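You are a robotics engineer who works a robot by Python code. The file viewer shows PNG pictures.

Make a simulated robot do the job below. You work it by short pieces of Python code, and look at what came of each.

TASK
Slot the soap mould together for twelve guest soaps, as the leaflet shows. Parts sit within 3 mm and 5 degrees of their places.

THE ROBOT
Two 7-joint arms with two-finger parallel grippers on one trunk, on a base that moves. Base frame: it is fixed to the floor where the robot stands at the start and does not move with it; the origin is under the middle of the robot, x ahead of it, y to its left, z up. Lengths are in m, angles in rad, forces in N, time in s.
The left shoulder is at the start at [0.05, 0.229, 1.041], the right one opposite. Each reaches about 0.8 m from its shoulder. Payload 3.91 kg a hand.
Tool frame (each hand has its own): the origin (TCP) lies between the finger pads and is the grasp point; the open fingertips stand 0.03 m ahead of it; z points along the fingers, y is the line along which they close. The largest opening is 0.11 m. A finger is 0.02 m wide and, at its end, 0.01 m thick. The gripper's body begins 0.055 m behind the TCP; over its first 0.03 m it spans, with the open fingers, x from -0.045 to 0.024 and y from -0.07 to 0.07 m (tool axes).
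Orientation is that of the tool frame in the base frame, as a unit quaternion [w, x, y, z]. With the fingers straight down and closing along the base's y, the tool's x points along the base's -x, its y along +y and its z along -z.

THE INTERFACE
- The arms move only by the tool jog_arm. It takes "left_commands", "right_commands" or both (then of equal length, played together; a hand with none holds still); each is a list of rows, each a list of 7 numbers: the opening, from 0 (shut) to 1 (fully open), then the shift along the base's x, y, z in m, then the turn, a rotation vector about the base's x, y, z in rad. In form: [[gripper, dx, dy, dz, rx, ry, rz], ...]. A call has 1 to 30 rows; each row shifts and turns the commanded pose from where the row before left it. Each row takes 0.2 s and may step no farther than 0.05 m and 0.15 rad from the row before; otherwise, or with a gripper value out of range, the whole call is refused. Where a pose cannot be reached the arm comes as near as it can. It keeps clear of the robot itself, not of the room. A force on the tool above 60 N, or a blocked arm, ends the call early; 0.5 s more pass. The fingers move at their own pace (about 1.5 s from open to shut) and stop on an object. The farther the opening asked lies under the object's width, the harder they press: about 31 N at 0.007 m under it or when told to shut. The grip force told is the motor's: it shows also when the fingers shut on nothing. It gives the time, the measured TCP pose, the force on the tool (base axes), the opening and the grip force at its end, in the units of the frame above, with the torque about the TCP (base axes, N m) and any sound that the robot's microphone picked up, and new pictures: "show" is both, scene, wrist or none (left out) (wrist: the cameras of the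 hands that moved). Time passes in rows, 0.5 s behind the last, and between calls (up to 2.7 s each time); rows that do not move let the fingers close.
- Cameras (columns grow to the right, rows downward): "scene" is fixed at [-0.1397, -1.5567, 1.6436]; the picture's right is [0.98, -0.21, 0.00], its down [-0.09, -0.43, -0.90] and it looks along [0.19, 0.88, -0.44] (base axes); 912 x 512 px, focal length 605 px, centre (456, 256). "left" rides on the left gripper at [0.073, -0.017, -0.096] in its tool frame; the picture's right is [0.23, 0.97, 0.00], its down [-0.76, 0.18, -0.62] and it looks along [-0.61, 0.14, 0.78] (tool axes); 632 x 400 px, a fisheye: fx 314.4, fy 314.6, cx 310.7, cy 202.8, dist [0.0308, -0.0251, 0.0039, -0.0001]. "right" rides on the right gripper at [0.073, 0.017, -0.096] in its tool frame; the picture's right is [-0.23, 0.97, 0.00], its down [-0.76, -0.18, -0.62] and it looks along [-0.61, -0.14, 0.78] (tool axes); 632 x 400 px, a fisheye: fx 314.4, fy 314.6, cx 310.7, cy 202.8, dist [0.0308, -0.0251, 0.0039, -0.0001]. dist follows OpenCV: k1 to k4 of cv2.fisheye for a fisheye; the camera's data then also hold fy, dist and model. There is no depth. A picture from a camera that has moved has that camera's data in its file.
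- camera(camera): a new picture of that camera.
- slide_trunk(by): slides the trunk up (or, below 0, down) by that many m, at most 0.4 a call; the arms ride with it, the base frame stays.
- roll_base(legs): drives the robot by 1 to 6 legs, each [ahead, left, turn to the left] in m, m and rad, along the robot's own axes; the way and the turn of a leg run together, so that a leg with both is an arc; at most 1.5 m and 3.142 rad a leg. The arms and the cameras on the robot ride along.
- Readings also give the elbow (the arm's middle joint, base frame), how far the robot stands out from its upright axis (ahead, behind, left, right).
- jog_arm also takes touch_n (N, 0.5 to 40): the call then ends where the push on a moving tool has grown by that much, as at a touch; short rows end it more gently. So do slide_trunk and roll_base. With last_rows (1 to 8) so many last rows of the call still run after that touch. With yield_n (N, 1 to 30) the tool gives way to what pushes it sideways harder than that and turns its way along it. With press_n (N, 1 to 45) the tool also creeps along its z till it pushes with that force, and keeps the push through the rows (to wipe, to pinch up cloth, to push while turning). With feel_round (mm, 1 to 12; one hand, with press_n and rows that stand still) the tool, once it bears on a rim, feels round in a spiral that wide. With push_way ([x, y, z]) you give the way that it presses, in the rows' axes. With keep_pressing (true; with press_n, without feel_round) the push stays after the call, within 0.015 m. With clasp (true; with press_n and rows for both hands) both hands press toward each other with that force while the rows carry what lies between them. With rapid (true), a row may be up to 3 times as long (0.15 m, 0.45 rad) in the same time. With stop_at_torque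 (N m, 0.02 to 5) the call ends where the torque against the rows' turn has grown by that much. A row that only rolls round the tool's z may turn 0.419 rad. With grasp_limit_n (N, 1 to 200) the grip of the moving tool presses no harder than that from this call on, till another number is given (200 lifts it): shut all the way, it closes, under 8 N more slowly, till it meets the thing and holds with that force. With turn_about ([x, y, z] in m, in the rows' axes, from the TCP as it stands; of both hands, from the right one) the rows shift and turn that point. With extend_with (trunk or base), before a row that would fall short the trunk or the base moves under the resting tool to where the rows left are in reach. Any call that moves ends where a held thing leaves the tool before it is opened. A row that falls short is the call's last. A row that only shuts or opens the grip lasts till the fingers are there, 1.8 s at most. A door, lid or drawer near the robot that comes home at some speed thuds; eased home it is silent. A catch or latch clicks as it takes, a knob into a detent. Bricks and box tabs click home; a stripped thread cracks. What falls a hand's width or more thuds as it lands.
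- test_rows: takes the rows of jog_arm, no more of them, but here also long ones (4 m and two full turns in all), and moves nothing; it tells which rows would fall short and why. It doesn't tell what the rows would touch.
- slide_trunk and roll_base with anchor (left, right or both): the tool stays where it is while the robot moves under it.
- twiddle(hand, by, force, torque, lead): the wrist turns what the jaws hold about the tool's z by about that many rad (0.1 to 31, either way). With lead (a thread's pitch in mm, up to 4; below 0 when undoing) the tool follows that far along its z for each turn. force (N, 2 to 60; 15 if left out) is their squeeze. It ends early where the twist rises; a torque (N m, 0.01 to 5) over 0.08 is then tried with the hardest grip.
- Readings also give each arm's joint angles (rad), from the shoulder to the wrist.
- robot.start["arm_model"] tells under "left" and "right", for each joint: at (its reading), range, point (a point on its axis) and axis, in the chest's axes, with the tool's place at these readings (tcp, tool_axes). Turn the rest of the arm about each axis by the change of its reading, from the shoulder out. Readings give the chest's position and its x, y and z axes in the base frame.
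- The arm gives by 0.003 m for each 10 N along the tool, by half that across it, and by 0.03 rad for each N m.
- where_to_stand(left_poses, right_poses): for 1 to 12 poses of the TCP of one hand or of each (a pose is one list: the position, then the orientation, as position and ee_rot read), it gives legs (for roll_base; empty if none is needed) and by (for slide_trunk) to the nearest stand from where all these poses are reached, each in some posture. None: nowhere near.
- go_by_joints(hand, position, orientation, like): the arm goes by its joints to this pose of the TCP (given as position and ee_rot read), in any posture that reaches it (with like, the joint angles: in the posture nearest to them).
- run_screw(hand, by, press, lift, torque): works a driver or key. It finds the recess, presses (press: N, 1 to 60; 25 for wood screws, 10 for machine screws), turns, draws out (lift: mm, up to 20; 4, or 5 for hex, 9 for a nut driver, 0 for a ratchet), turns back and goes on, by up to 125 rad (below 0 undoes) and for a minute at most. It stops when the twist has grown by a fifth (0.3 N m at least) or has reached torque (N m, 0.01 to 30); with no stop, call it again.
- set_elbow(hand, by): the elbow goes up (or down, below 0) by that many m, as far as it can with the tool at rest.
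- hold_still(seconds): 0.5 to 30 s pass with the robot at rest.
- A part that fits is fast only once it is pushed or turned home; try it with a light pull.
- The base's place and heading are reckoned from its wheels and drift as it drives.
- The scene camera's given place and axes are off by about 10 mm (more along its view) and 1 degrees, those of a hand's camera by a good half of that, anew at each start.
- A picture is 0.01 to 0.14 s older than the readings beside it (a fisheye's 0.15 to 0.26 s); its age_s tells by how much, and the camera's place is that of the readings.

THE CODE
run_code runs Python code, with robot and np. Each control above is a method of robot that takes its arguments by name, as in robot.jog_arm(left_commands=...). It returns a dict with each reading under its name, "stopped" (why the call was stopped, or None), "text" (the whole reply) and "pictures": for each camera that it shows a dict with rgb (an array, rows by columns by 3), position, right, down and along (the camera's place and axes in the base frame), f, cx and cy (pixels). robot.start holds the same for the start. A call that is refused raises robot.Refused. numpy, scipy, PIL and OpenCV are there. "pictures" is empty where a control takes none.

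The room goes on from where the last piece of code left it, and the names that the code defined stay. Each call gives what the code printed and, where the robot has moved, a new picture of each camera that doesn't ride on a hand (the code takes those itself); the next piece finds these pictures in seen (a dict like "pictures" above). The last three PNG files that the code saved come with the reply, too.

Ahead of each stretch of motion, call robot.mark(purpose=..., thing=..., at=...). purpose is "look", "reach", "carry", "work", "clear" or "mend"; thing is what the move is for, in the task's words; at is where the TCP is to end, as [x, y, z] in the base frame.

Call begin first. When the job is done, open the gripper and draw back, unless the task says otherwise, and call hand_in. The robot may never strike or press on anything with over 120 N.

Request:
begin()

```text
The code runs in /workdir/runs/start0.
clock: 0.0
left_position: [0.3521, -0.0158, 1.186]
left_ee_rot: [0.0, 0.0, 1.0, 0.001]
left_wrist_force: [0.0, -1.0, -0.7]
left_torque: [-0.01, 0.0, 0.02]
left_finger_gap: 0.1101
left_grasp_force: 0.0
left_joint angles: [2.241, 0.115, -1.323, 1.285, -0.96, 2.011, -1.744]
left_elbow: [0.2932, 0.244, 1.2376]
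right_position: [0.2749, -0.3143, 1.1757]
right_ee_rot: [0.0, 0.002, 1.0, 0.0]
right_wrist_force: [0.0, -0.5, -0.1]
right_torque: [0.0, 0.0, -0.01]
right_finger_gap: 0.1098
right_grasp_force: 0.1
right_joint angles: [0.042, 2.197, 0.712, 1.831, -0.689, 1.972, -2.461]
right_elbow: [0.0558, -0.4732, 1.2352]
trunk travel left (down, up): [-0.261, 0.242]
robot x, y, heading: [0.0059, 0.0017, 0.001]
stands out: [0.397, 0.295, 0.312, 0.547]
chest position: [-0.0003, 0.0009, 1.0412]
chest axes: [[1.0, 0.0, 0.0], [0.0, 1.0, 0.0], [0.0, 0.0, 1.0]]
at 0 s; pictures: scene
```

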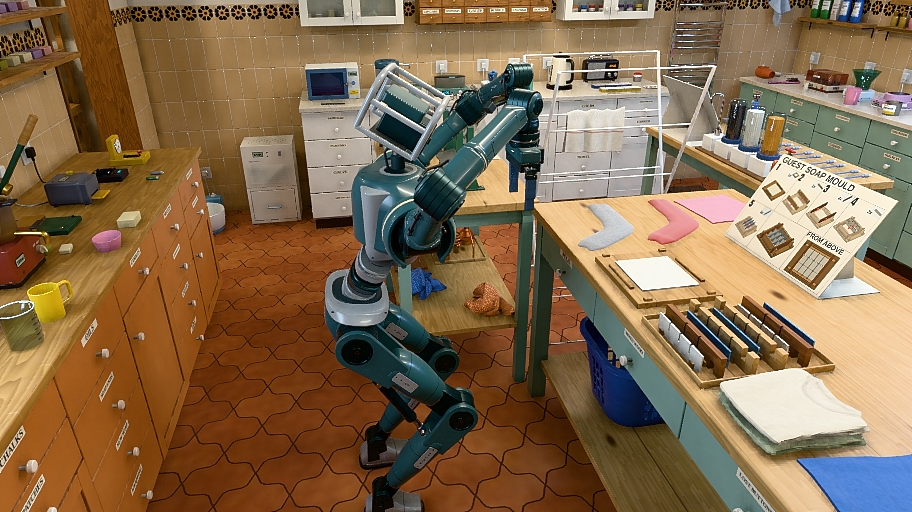

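```python
from PIL import Image
import cv2
print(robot.start.keys())
print(robot.start['arm_model'])
pics={}
for c in ['scene','left','right']:
    r=robot.camera(camera=c)
    p=r['pictures'][c]; pics[c]=p
    print(c,{k:v for k,v in p.items() if k!='rgb'})
    Image.fromarray(p['rgb']).save(f'{c}0.png')
im=Image.fromarray(pics['scene']['rgb'])
im.crop((710,140,912,310)).resize((1414,1190),Image.LANCZOS).save('leaf.png')
```

```text
dict_keys(['stopped', 'text', 'clock', 'left_position', 'left_ee_rot', 'left_wrist_force', 'left_torque', 'left_finger_gap', 'left_grasp_force', 'left_joint angles', 'left_elbow', 'right_position', 'right_ee_rot', 'right_wrist_force', 'right_torque', 'right_finger_gap', 'right_grasp_force', 'right_joint angles', 'right_elbow', 'trunk travel left (down, up)', 'robot x, y, heading', 'stands out', 'chest position', 'chest axes', 'pictures', 'arm_model'])
{'left': {'at': [2.2417, 0.11467, -1.32209, 1.28439, -0.96011, 2.00992, -1.74393], 'range': [[-1.15192, 2.96706], [-0.40143, 2.56563], [-2.56563, 2.56563], [0.03491, 2.51327], [-2.86234, 2.86234], [-2.00713, 2.00713], [-3.00197, 3.00197]], 'point': [[0.05, 0.1646, 0.0], [0.05, 0.229, 0.0], [0.1224, 0.2396, 0.0574], [0.2899, 0.2452, 0.1967], [0.3202, 0.1673, 0.2479], [0.3521, -0.0146, 0.3347], [0.352, -0.0146, 0.2797]], 'axis': [[0.0, -1.0, 0.0], [-0.6218, 0.0, 0.7832], [-0.7781, -0.1144, -0.6177], [0.6247, -0.2445, -0.7416], [-0.1563, 0.8914, -0.4255], [0.985, 0.1725, -0.0004], [0.0003, 0.0004, 1.0]], 'slides': [False, False, False, False, False, False, False], 'tcp': [0.352, -0.0147, 0.1447], 'tool_axes': [[-1.0, -0.0002, 0.0003], [-0.0002, 1.0, -0.0004], [-0.0003, -0.0004, -1.0]]}, 'right': {'at': [0.04259, 2.19702, 0.7114, 1.83068, -0.68975, 1.97257, -2.46126], 'range': [[-1.15192, 2.96706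], [-0.40143, 2.56563], [-2.56563, 2.56563], [0.03491, 2.51327], [-2.86234, 2.86234], [-2.00713, 2.00713], [-3.00197, 3.00197]], 'point': [[0.05, -0.1646, 0.0], [0.05, -0.229, 0.0], [0.0477, -0.3044, 0.0545], [0.0569, -0.4725, 0.1927], [0.129, -0.4308, 0.2445], [0.2751, -0.3129, 0.3244], [0.2751, -0.3129, 0.2694]], 'axis': [[0.0, -1.0, 0.0], [-0.9991, 0.0, -0.0426], [-0.025, -0.8103, 0.5855], [-0.6784, 0.4439, 0.5854], [0.7161, 0.5779, 0.3915], [-0.628, 0.7782, -0.0002], [0.0005, 0.0002, -1.0]], 'slides': [False, False, False, False, False, False, False], 'tcp': [0.2751, -0.3128, 0.1344], 'tool_axes': [[-1.0, 0.0013, -0.0005], [0.0013, 1.0, 0.0002], [0.0005, 0.0002, -1.0]]}}
scene {'position': array([-0.1397, -1.5567,  1.6436]), 'right': array([ 0.9781, -0.2082,  0.    ]), 'down': array([-0.0924, -0.434 , -0.8962]), 'along': array([ 0.1866,  0.8765, -0.4437]), 'f': 604.6, 'cx': 456.0, 'cy': 256.0, 'age_s': 0.044}
left {'position': array([ 0.279 , -0.0312,  1.2818]), 'right': array([-0.2272,  0.9739, -0.0016]), 'down': array([0.761 , 0.1785, 0.6237]), 'along': array([ 0.6077,  0.1405, -0.7817]), 'f': 314.4, 'cx': 310.7, 'cy': 202.8, 'fy': 314.6, 'dist': array([ 0.0308, -0.0251,  0.0039, -0.0001]), 'model': 'fisheye', 'age_s': 0.173}
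right {'position': array([ 0.2017, -0.2962,  1.2702]), 'right': array([0.2293, 0.9733, 0.0016]), 'down': array([ 0.7617, -0.1804,  0.6223]), 'along': array([ 0.6061, -0.1415, -0.7827]), 'f': 314.4, 'cx': 310.7, 'cy': 202.8, 'fy': 314.6, 'dist': array([ 0.0308, -0.0251,  0.0039, -0.0001]), 'model': 'fisheye', 'age_s': 0.163}
at 0 s; pictures: left0.png, right0.png, leaf.png
```

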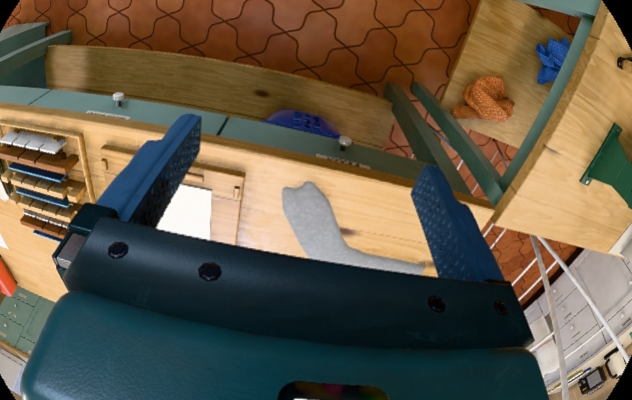

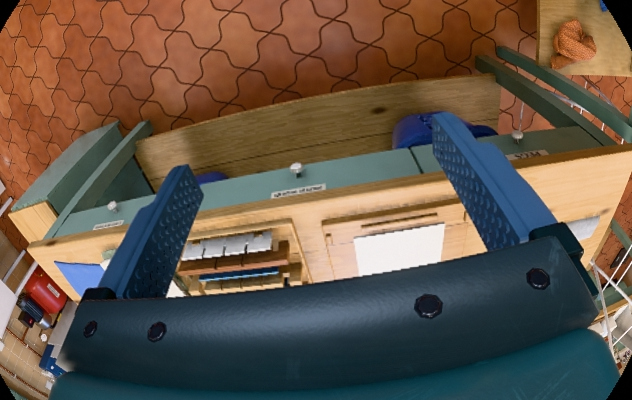

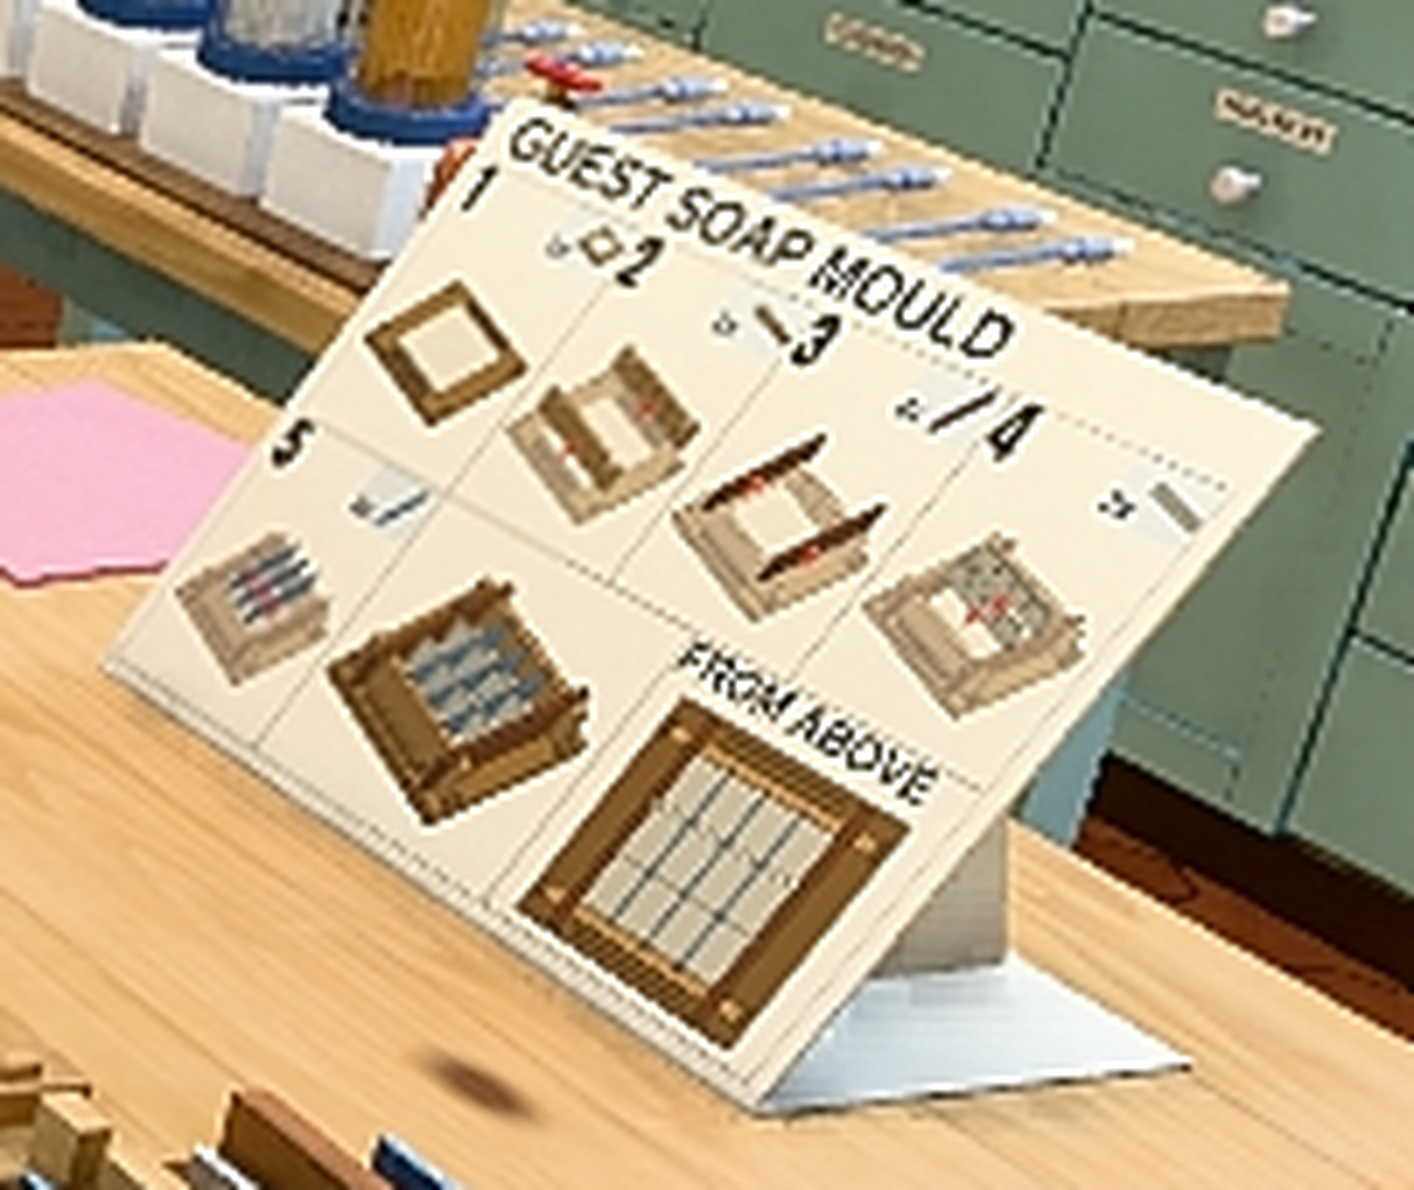

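```python
ims=[robot.camera(camera='scene')['pictures']['scene']['rgb'].astype(float) for i in range(6)]
sc=np.mean(ims,0).astype(np.uint8)
print(np.std(ims,0).mean())
im=Image.fromarray(sc)
im.crop((630,280,850,400)).resize((1540,840),Image.BICUBIC).save('a.png')
im.crop((585,235,735,320)).resize((1500,850),Image.BICUBIC).save('b.png')
Image.fromarray(pics['left']['rgb']).crop((0,100,260,260)).resize((1560,960),Image.BICUBIC).save('c.png')
```

```text
0.6580915460288458
at 0 s; pictures: a.png, b.png, c.png
```

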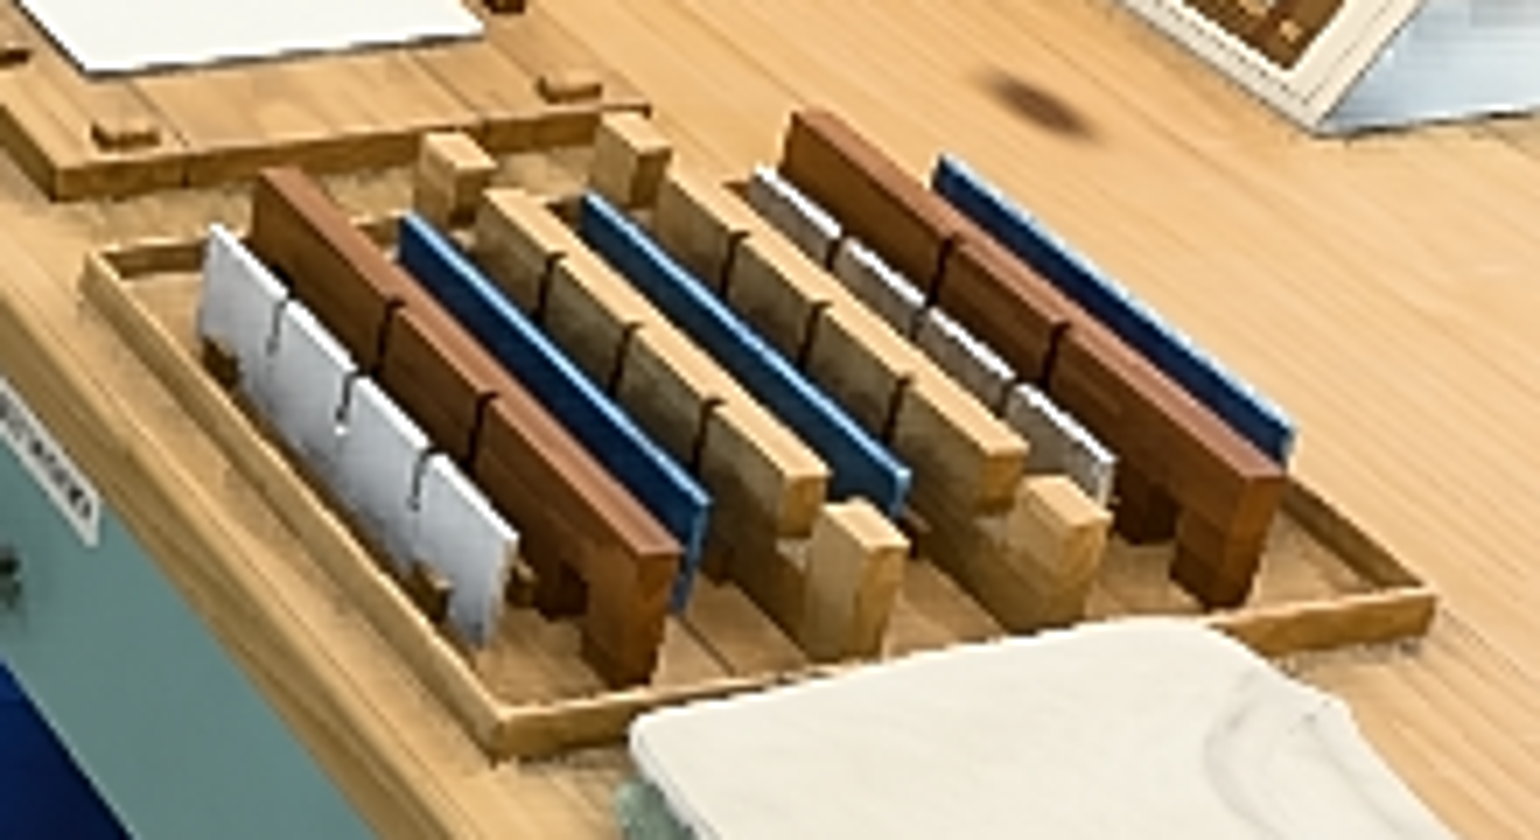

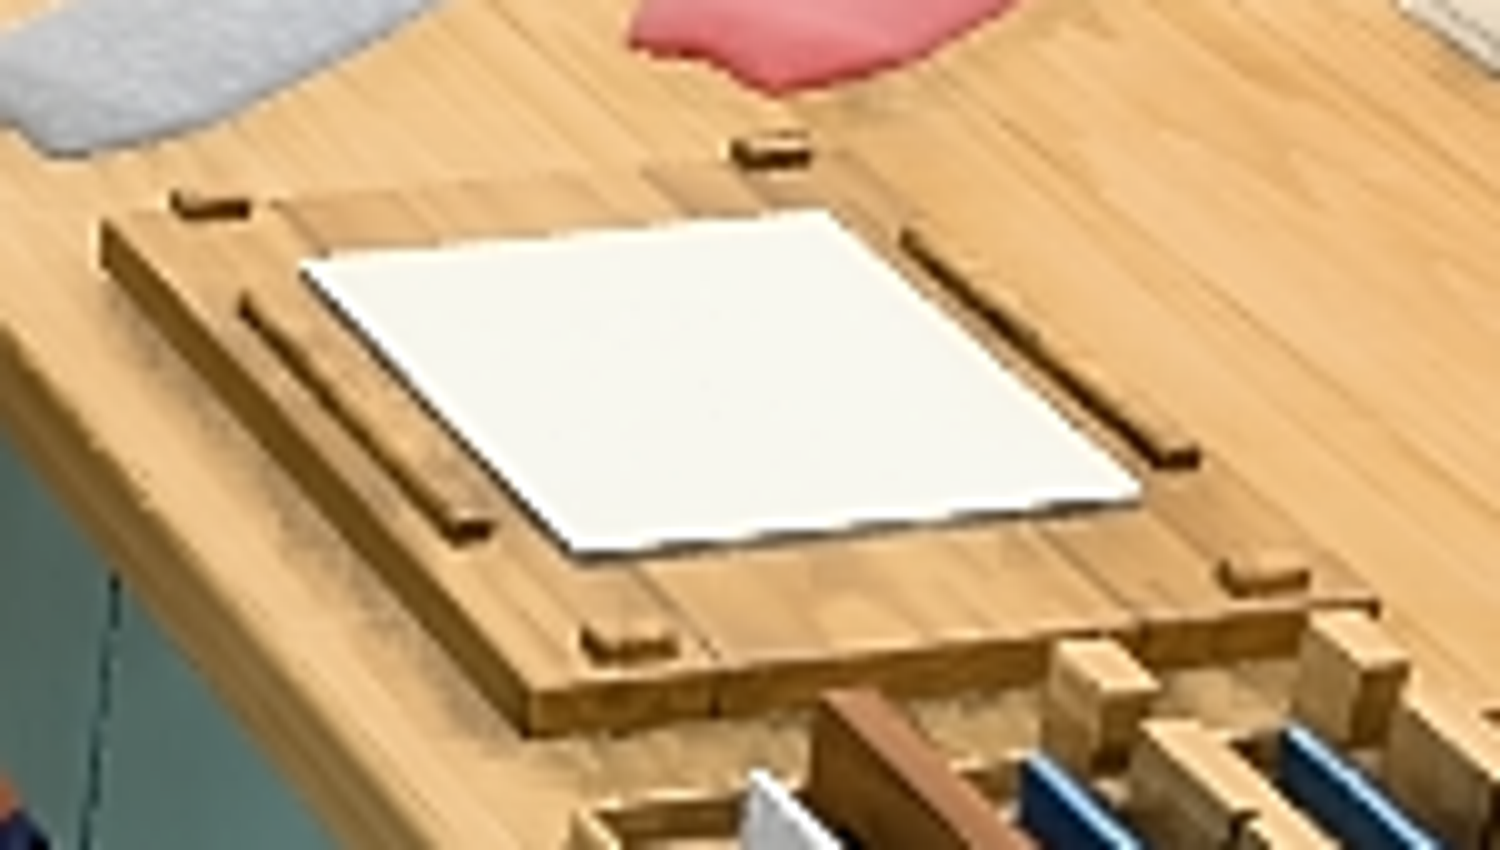

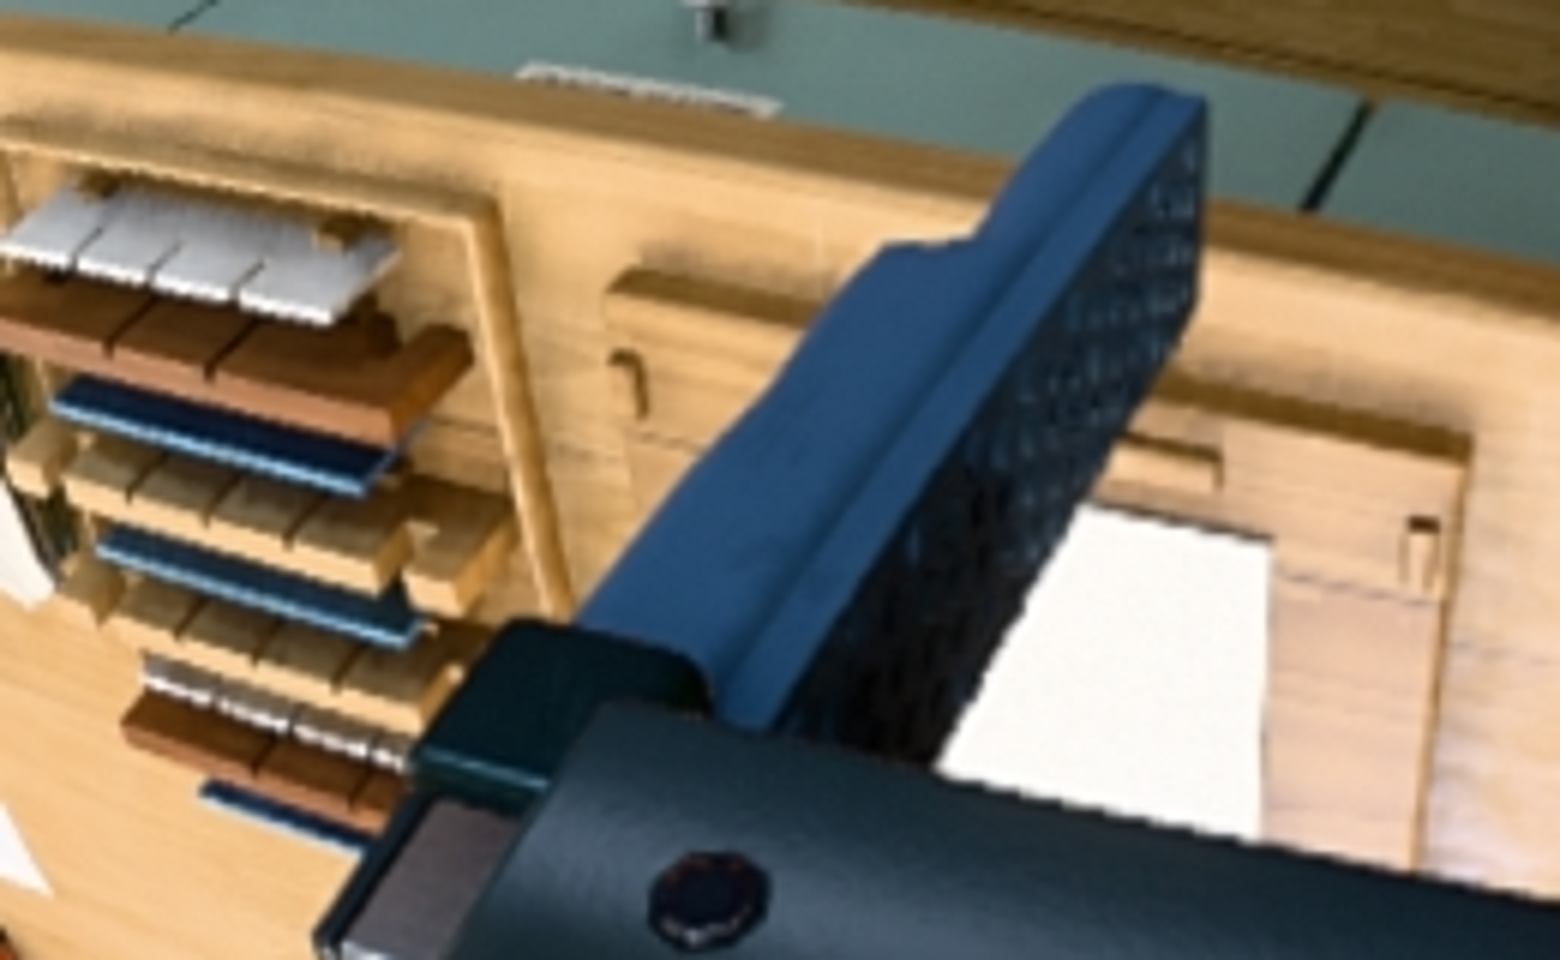

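```python
from scipy.spatial.transform import Rotation as Rot
from scipy.optimize import least_squares
def camR(p): return np.array([p['right'],p['down'],p['along']]).T
def ray(p,u,v):
    if p.get('model')=='fisheye':
        x=(u-p['cx'])/p['f']; y=(v-p['cy'])/p['fy']
        td=np.hypot(x,y); k=p['dist']; t=td
        for i in range(20):
            t=td/(1+k[0]*t**2+k[1]*t**4+k[2]*t**6+k[3]*t**8)
        d=np.array([x/td*np.sin(t),y/td*np.sin(t),np.cos(t)]) if td>1e-9 else np.array([0,0,1.])
    else:
        d=np.array([(u-p['cx'])/p['f'],(v-p['cy'])/p['f'],1.]); d/=np.linalg.norm(d)
    return np.array(p['position']),camR(p)@d
def proj(p,X):
    X=np.atleast_2d(np.array(X,float))
    c=(X-p['position'])@np.linalg.inv(camR(p)).T
    if p.get('model')=='fisheye':
        r=np.hypot(c[:,0],c[:,1]); t=np.arctan2(r,c[:,2]); k=p['dist']
        td=t*(1+k[0]*t**2+k[1]*t**4+k[2]*t**6+k[3]*t**8)
        return np.c_[p['cx']+p['f']*td*c[:,0]/r,p['cy']+p['fy']*td*c[:,1]/r]
    return np.c_[p['cx']+p['f']*c[:,0]/c[:,2],p['cy']+p['f']*c[:,1]/c[:,2]]
def onz(p,u,v,z):
    o,d=ray(p,u,v); return o+d*(z-o[2])/d[2]
def tri(obs):
    A=np.zeros((3,3));b=np.zeros(3);rs=[ray(*o) for o in obs]
    for o,d in rs:
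        M=np.eye(3)-np.outer(d,d);A+=M;b+=M@o
    X=np.linalg.solve(A,b)
    return X,[np.linalg.norm(np.cross(X-o,d)) for o,d in rs]
np.set_printoptions(precision=4,suppress=True,linewidth=150)
S,L,R=pics['scene'],pics['left'],pics['right']
print(tri([(S,615,261.2),(L,211.5,190),(R,444.5,223.5)]))
print(tri([(L,211.5,190),(R,444.5,223.5)]))
print(tri([(S,642,290.2),(R,353.5,237)]))
Image.fromarray(pics['right']['rgb']).crop((160,180,480,310)).resize((1600,650),Image.BICUBIC).save('c.png')
```

```text
(array([ 0.6299, -0.1322,  0.8539]), [np.float64(0.0040095147200401565), np.float64(0.00577500386467665), np.float64(0.0035450466872315256)])
(array([ 0.6349, -0.1322,  0.8456]), [np.float64(0.0038770678382922708), np.float64(0.003877216044355211)])
(array([ 0.6199, -0.3121,  0.8604]), [np.float64(0.0031226585759026653), np.float64(0.003123306226981484)])
at 0 s; pictures: c.png
```

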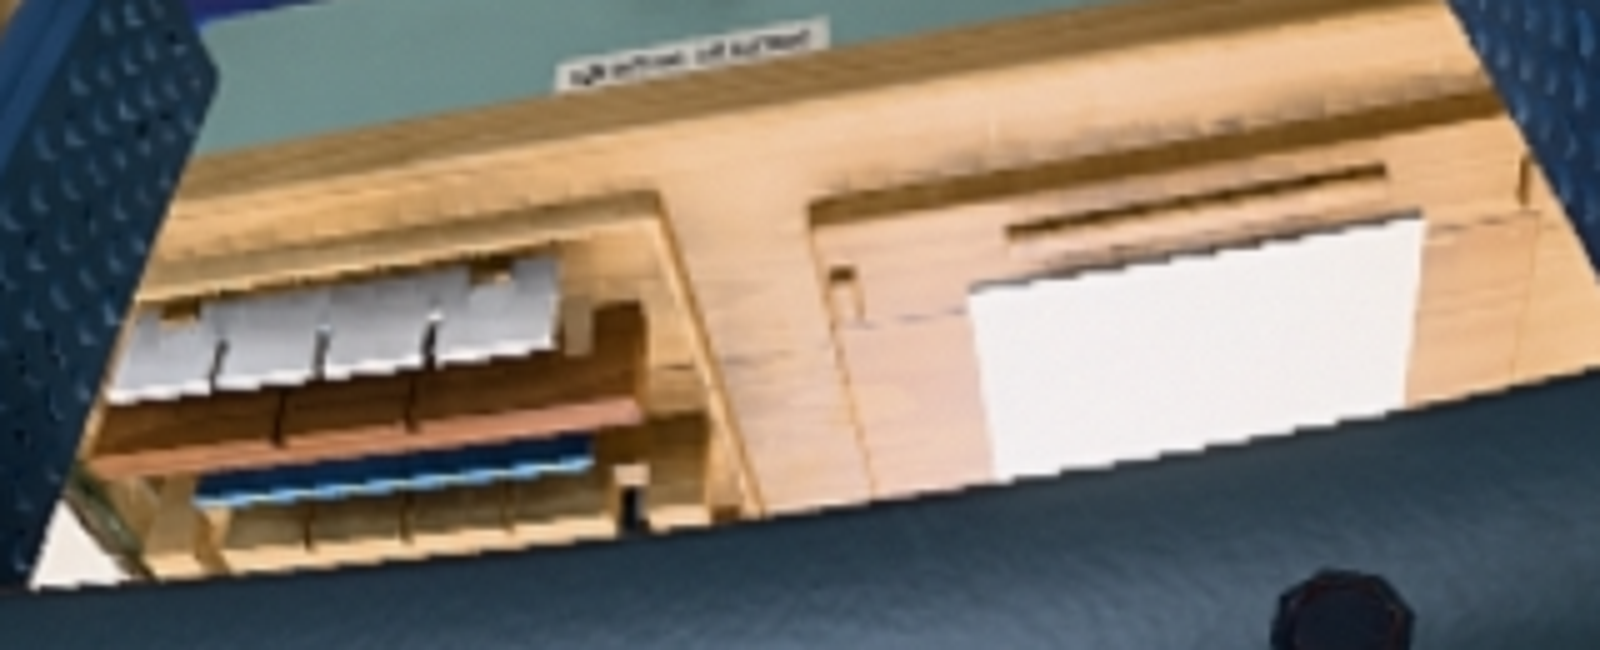

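```python
def b(u,v): return 585+u/10-0.5,235+v/10-0.5
def a(u,v): return 630+u/7-0.5,280+v/7-0.5
z=0.858
for n,q in dict(l1=(300,262),l2=(570,552),l3=(1142,490),l4=(822,210)).items(): print(n,onz(S,*b(*q),z))
for n,q in dict(b1=(103,220),b2=(530,690),b3=(1378,600),b4=(850,150)).items(): print(n,onz(S,*b(*q),z-0.004))
print(onz(S,*b(527,738),z-0.02))
for n,q in dict(t1=(88,255),t2=(500,720),t3=(1437,592)).items(): print(n,onz(S,*a(*q),z))
parts=dict(w1=[(215,226),(515,535)],d1=[(275,172),(658,550)],b1=[(407,216),(705,497)],l1=[(445,134),(885,542)],b2=[(590,197),(905,472)],l2=[(620,116),(1088,515)],w2=[(760,168),(1110,458)],d2=[(813,112),(1265,472)],b3=[(945,157),(1292,428)])
for n,q in parts.items():
    A,B=[onz(S,*a(*x),0.895) for x in q]; print(n,A,B,np.linalg.norm(A-B))
print('leaf',onz(S,725,235,0.838),onz(S,818,299,0.838))
print('table',onz(S,535,206,0.838),onz(S,790,505,0.838))
```

```text
l1 [ 0.6313 -0.1298  0.858 ]
l2 [ 0.6266 -0.302   0.858 ]
l3 [ 0.7928 -0.3029  0.858 ]
l4 [ 0.7959 -0.1302  0.858 ]
b1 [ 0.5906 -0.0851  0.854 ]
b2 [ 0.5867 -0.3589  0.854 ]
b3 [ 0.8245 -0.3628  0.854 ]
b4 [ 0.8298 -0.0875  0.854 ]
[ 0.5894 -0.3565  0.838 ]
t1 [ 0.5661 -0.4217  0.858 ]
t2 [ 0.5619 -0.6834  0.858 ]
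t3 [ 0.8787 -0.6871  0.858 ]
w1 [ 0.5834 -0.4672  0.895 ] [ 0.5826 -0.6464  0.895 ] 0.17921227977022405
d1 [ 0.6213 -0.4392  0.895 ] [ 0.6199 -0.662   0.895 ] 0.22281389832449705
b1 [ 0.65   -0.4748  0.895 ] [ 0.6499 -0.6408  0.895 ] 0.16602969161338121
l1 [ 0.6926 -0.4281  0.895 ] [ 0.6885 -0.6725  0.895 ] 0.24448855058725272
b2 [ 0.7175 -0.4766  0.895 ] [ 0.7177 -0.6418  0.895 ] 0.16527939124304836
l2 [ 0.7597 -0.4296  0.895 ] [ 0.7571 -0.6731  0.895 ] 0.2435472108273575
w2 [ 0.7859 -0.4715  0.895 ] [ 0.7841 -0.6484  0.895 ] 0.17688093902778756
d2 [ 0.8278 -0.4412  0.895 ] [ 0.8253 -0.6648  0.895 ] 0.2235612921380782
b3 [ 0.853  -0.4782  0.895 ] [ 0.8506 -0.646   0.895 ] 0.16775740511759882
leaf [1.0807 0.0033 0.838 ] [ 1.0758 -0.4121  0.838 ]
table [0.5623 0.3728 0.838 ] [ 0.5431 -0.9791  0.838 ]
at 0 s; pictures: none, as the robot has not moved
```

```python
R0=np.diag([-1.,1,-1])
def Ryaw(deg): return Rot.from_euler('z',deg,degrees=True).as_matrix()@R0
def q_of(Rm):
    x,y,z,w=Rot.from_matrix(Rm).as_quat(); return [w,x,y,z]
def R_of(q): return Rot.from_quat([q[1],q[2],q[3],q[0]]).as_matrix()
poses=[[0.583,-0.555,0.90]+q_of(Ryaw(-90)),[0.853,-0.56,0.90]+q_of(Ryaw(-90)),[0.853,-0.56,1.0]+q_of(Ryaw(-90)),[0.80,-0.217,0.91]+q_of(Ryaw(-90)),[0.62,-0.217,0.91]+q_of(Ryaw(90)),[0.71,-0.12,0.91]+q_of(Ryaw(0)),[0.71,-0.31,0.91]+q_of(Ryaw(180))]
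poses=[[float(v) for v in p] for p in poses]
print(robot.where_to_stand(right_poses=poses)['text'])
AM=robot.start['arm_model']
def fk(hand,q,chest):
    m=AM[hand]; Rm=np.eye(3); t=np.zeros(3); pts=[]
    for i in range(7):
        p=np.array(m['point'][i]); ax=np.array(m['axis'][i]); ax/=np.linalg.norm(ax)
        pts.append(Rm@p+t+chest)
        Ri=Rot.from_rotvec(ax*(q[i]-m['at'][i])).as_matrix()
        t=t+Rm@(p-Ri@p); Rm=Rm@Ri
    return Rm@np.array(m['tcp'])+t+chest, Rm@np.array(m['tool_axes']).T, np.array(pts)
P=np.array(AM['right']['point']); print(np.linalg.norm(P[3]-P[1]),np.linalg.norm(P[5]-P[3]))
im.crop((300,40,680,512)).resize((1140,1416),Image.BICUBIC).save('a.png')
print(proj(S,[[0.2,-0.12,0.4],[0.25,-0.12,0.4],[0.2,-0.12,0.5],[0,-0.12,0.0],[0.56,0.35,0],[0.56,-0.2,0.75]]))
```

```text
legs: [[0.225, -0.225, 0.0], [0.0, 0.0, 0.524]]
by: 0.1
0.31060127172952784 0.3007129694575876
[[466.6751 404.224 ]
 [482.3169 402.0077]
 [466.9337 378.2137]
 [407.231  507.025 ]
 [524.6335 394.729 ]
 [597.5632 307.9175]]
at 0 s; pictures: scene, a.png
```

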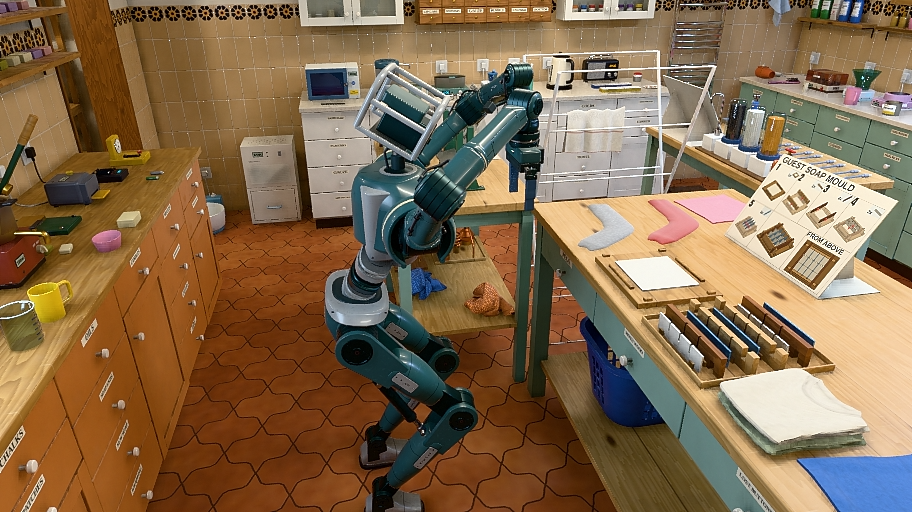

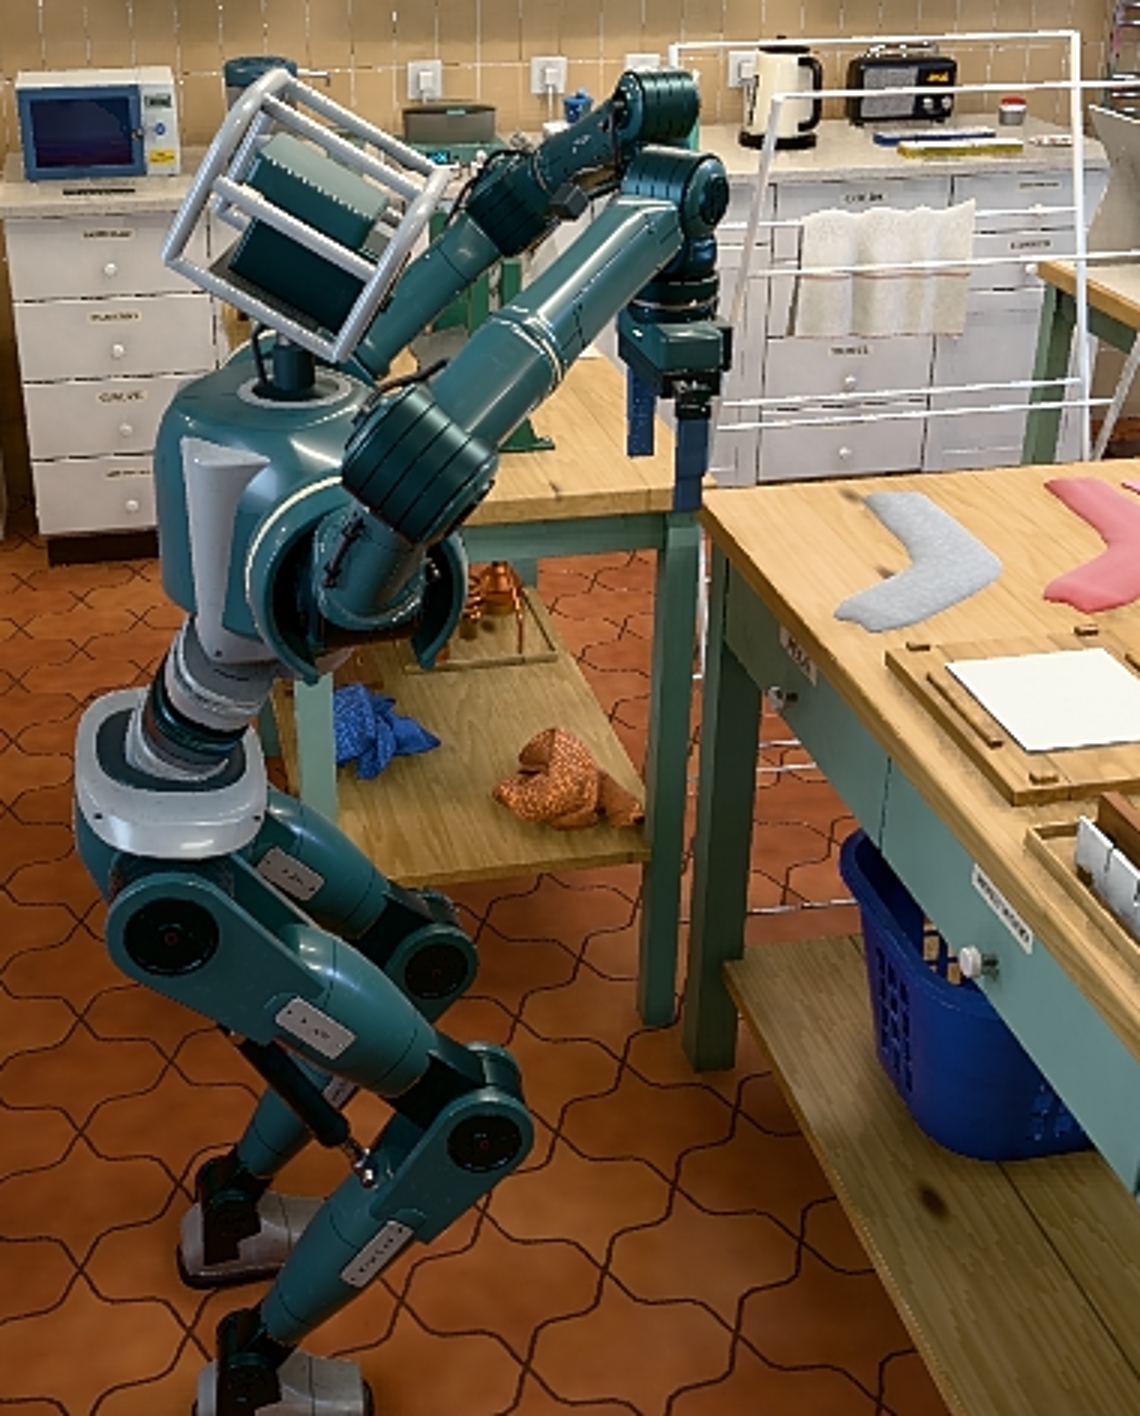

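```python
robot.mark(purpose='reach',thing='soap mould parts in the tray',at=[0.56,-0.52,1.176])
r=robot.roll_base(legs=[[0.285,-0.21,0.0]])
print(r['text'])
LOG=[]
def snap(c,st=None,n=1):
    rs=[robot.camera(camera=c) for i in range(n)]
    p=dict(rs[-1]['pictures'][c]); p['rgb']=np.mean([x['pictures'][c]['rgb'].astype(float) for x in rs],0).round().astype(np.uint8)
    p['cam']=c; p['st']=st; p['id']=len(LOG); LOG.append(p); return p
def save(p,name,box=None,s=2):
    im=Image.fromarray(p['rgb'])
    if box: im=im.crop(box)
    im.resize((int(im.width*s),int(im.height*s)),Image.BICUBIC).save(name)
print(robot.camera(camera='left')['text'])
L1=snap('left',r,3);R1=snap('right',r,3)
save(L1,'a.png',s=2.5);save(R1,'b.png',s=2.5)
```

```text
clock: 2.3
left_position: [0.6415, -0.2235, 1.1849]
left_ee_rot: [-0.001, -0.002, 1.0, 0.0]
left_wrist_force: [0.9, -0.5, 0.4]
left_torque: [0.01, 0.05, 0.0]
left_finger_gap: 0.1101
left_grasp_force: 0.0
left_joint angles: [2.241, 0.113, -1.323, 1.283, -0.96, 2.011, -1.744]
left_elbow: [0.5728, 0.036, 1.2375]
right_position: [0.566, -0.5217, 1.1751]
right_ee_rot: [0.0, -0.001, 1.0, 0.001]
right_wrist_force: [0.2, -0.1, 0.8]
right_torque: [0.04, 0.07, 0.0]
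right_finger_gap: 0.1098
right_grasp_force: 0.1
right_joint angles: [0.042, 2.197, 0.71, 1.831, -0.689, 1.972, -2.461]
right_elbow: [0.3432, -0.6823, 1.235]
trunk travel left (down, up): [-0.261, 0.242]
robot x, y, heading: [0.2876, -0.2117, 0.007]
stands out: [0.398, 0.295, 0.311, 0.547]
chest position: [0.2891, -0.2098, 1.041]
chest axes: [[1.0, 0.0035, -0.001], [-0.0035, 1.0, 0.0007], [0.001, -0.0007, 1.0]]
taken
at 2 s; pictures: scene, a.png, b.png
```

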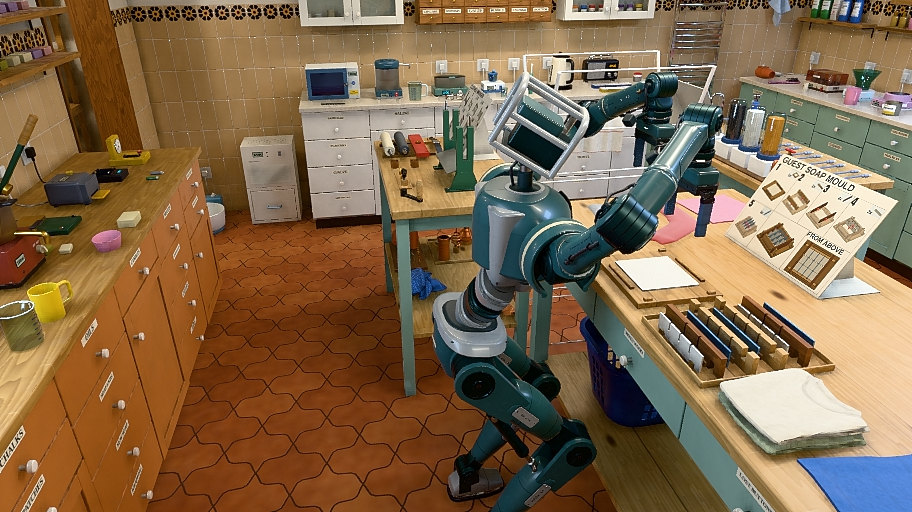

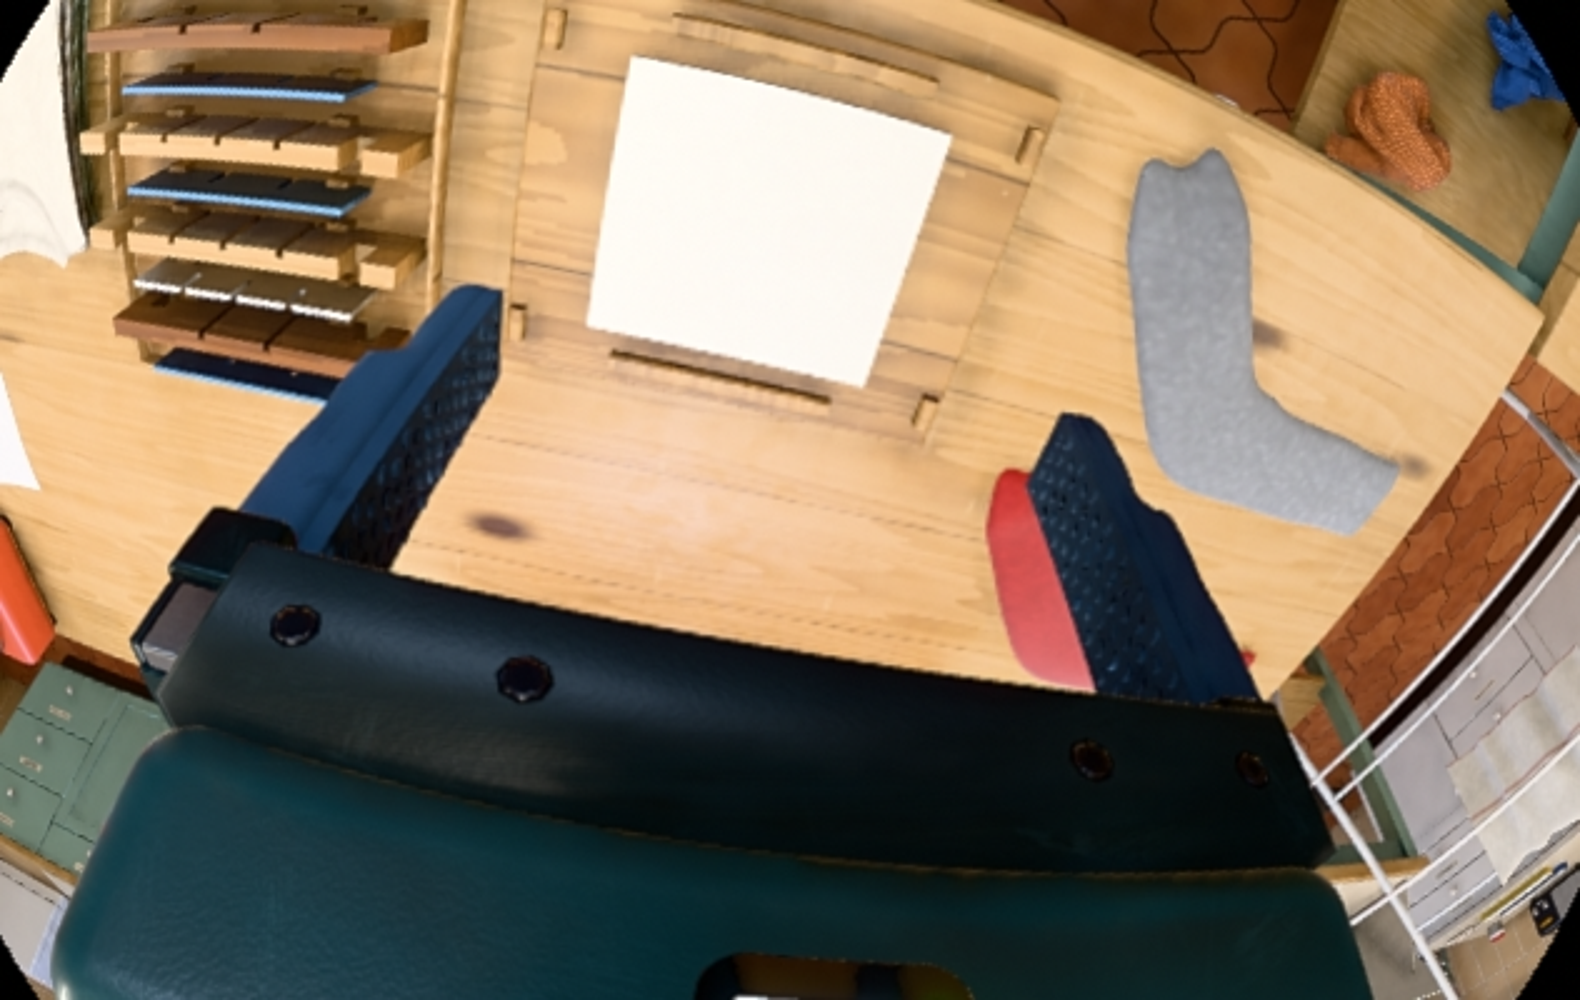

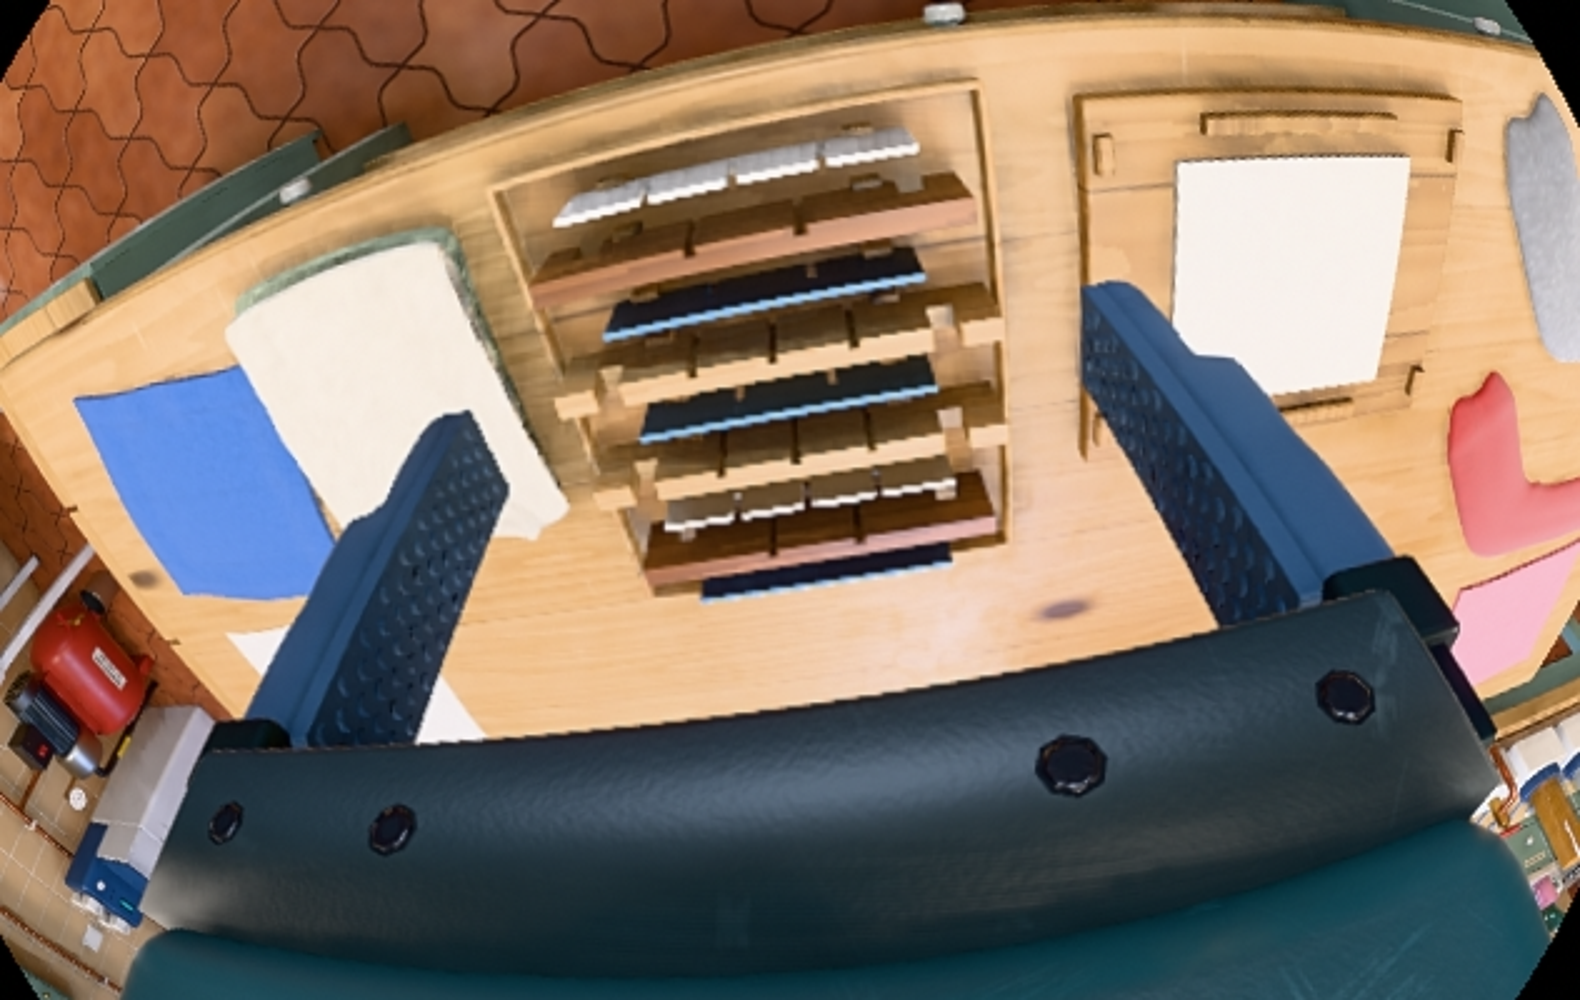

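```python
def lf(u,v): return 710+u/7-0.5,140+v/7-0.5
src=np.float32([lf(512,95),lf(1322,425),lf(752,1108),lf(100,668)])
dst=np.float32([[0,0],[1500,0],[1500,1000],[0,1000]])
H=cv2.getPerspectiveTransform(src,dst)
Image.fromarray(cv2.warpPerspective(sc,H,(1500,1000),flags=cv2.INTER_CUBIC)).save('a.png')
save(R1,'b.png',(190,20,420,250),6)
save(L1,'c.png',(190,0,440,190),6)
```

```text
at 2 s; pictures: a.png, b.png, c.png
```

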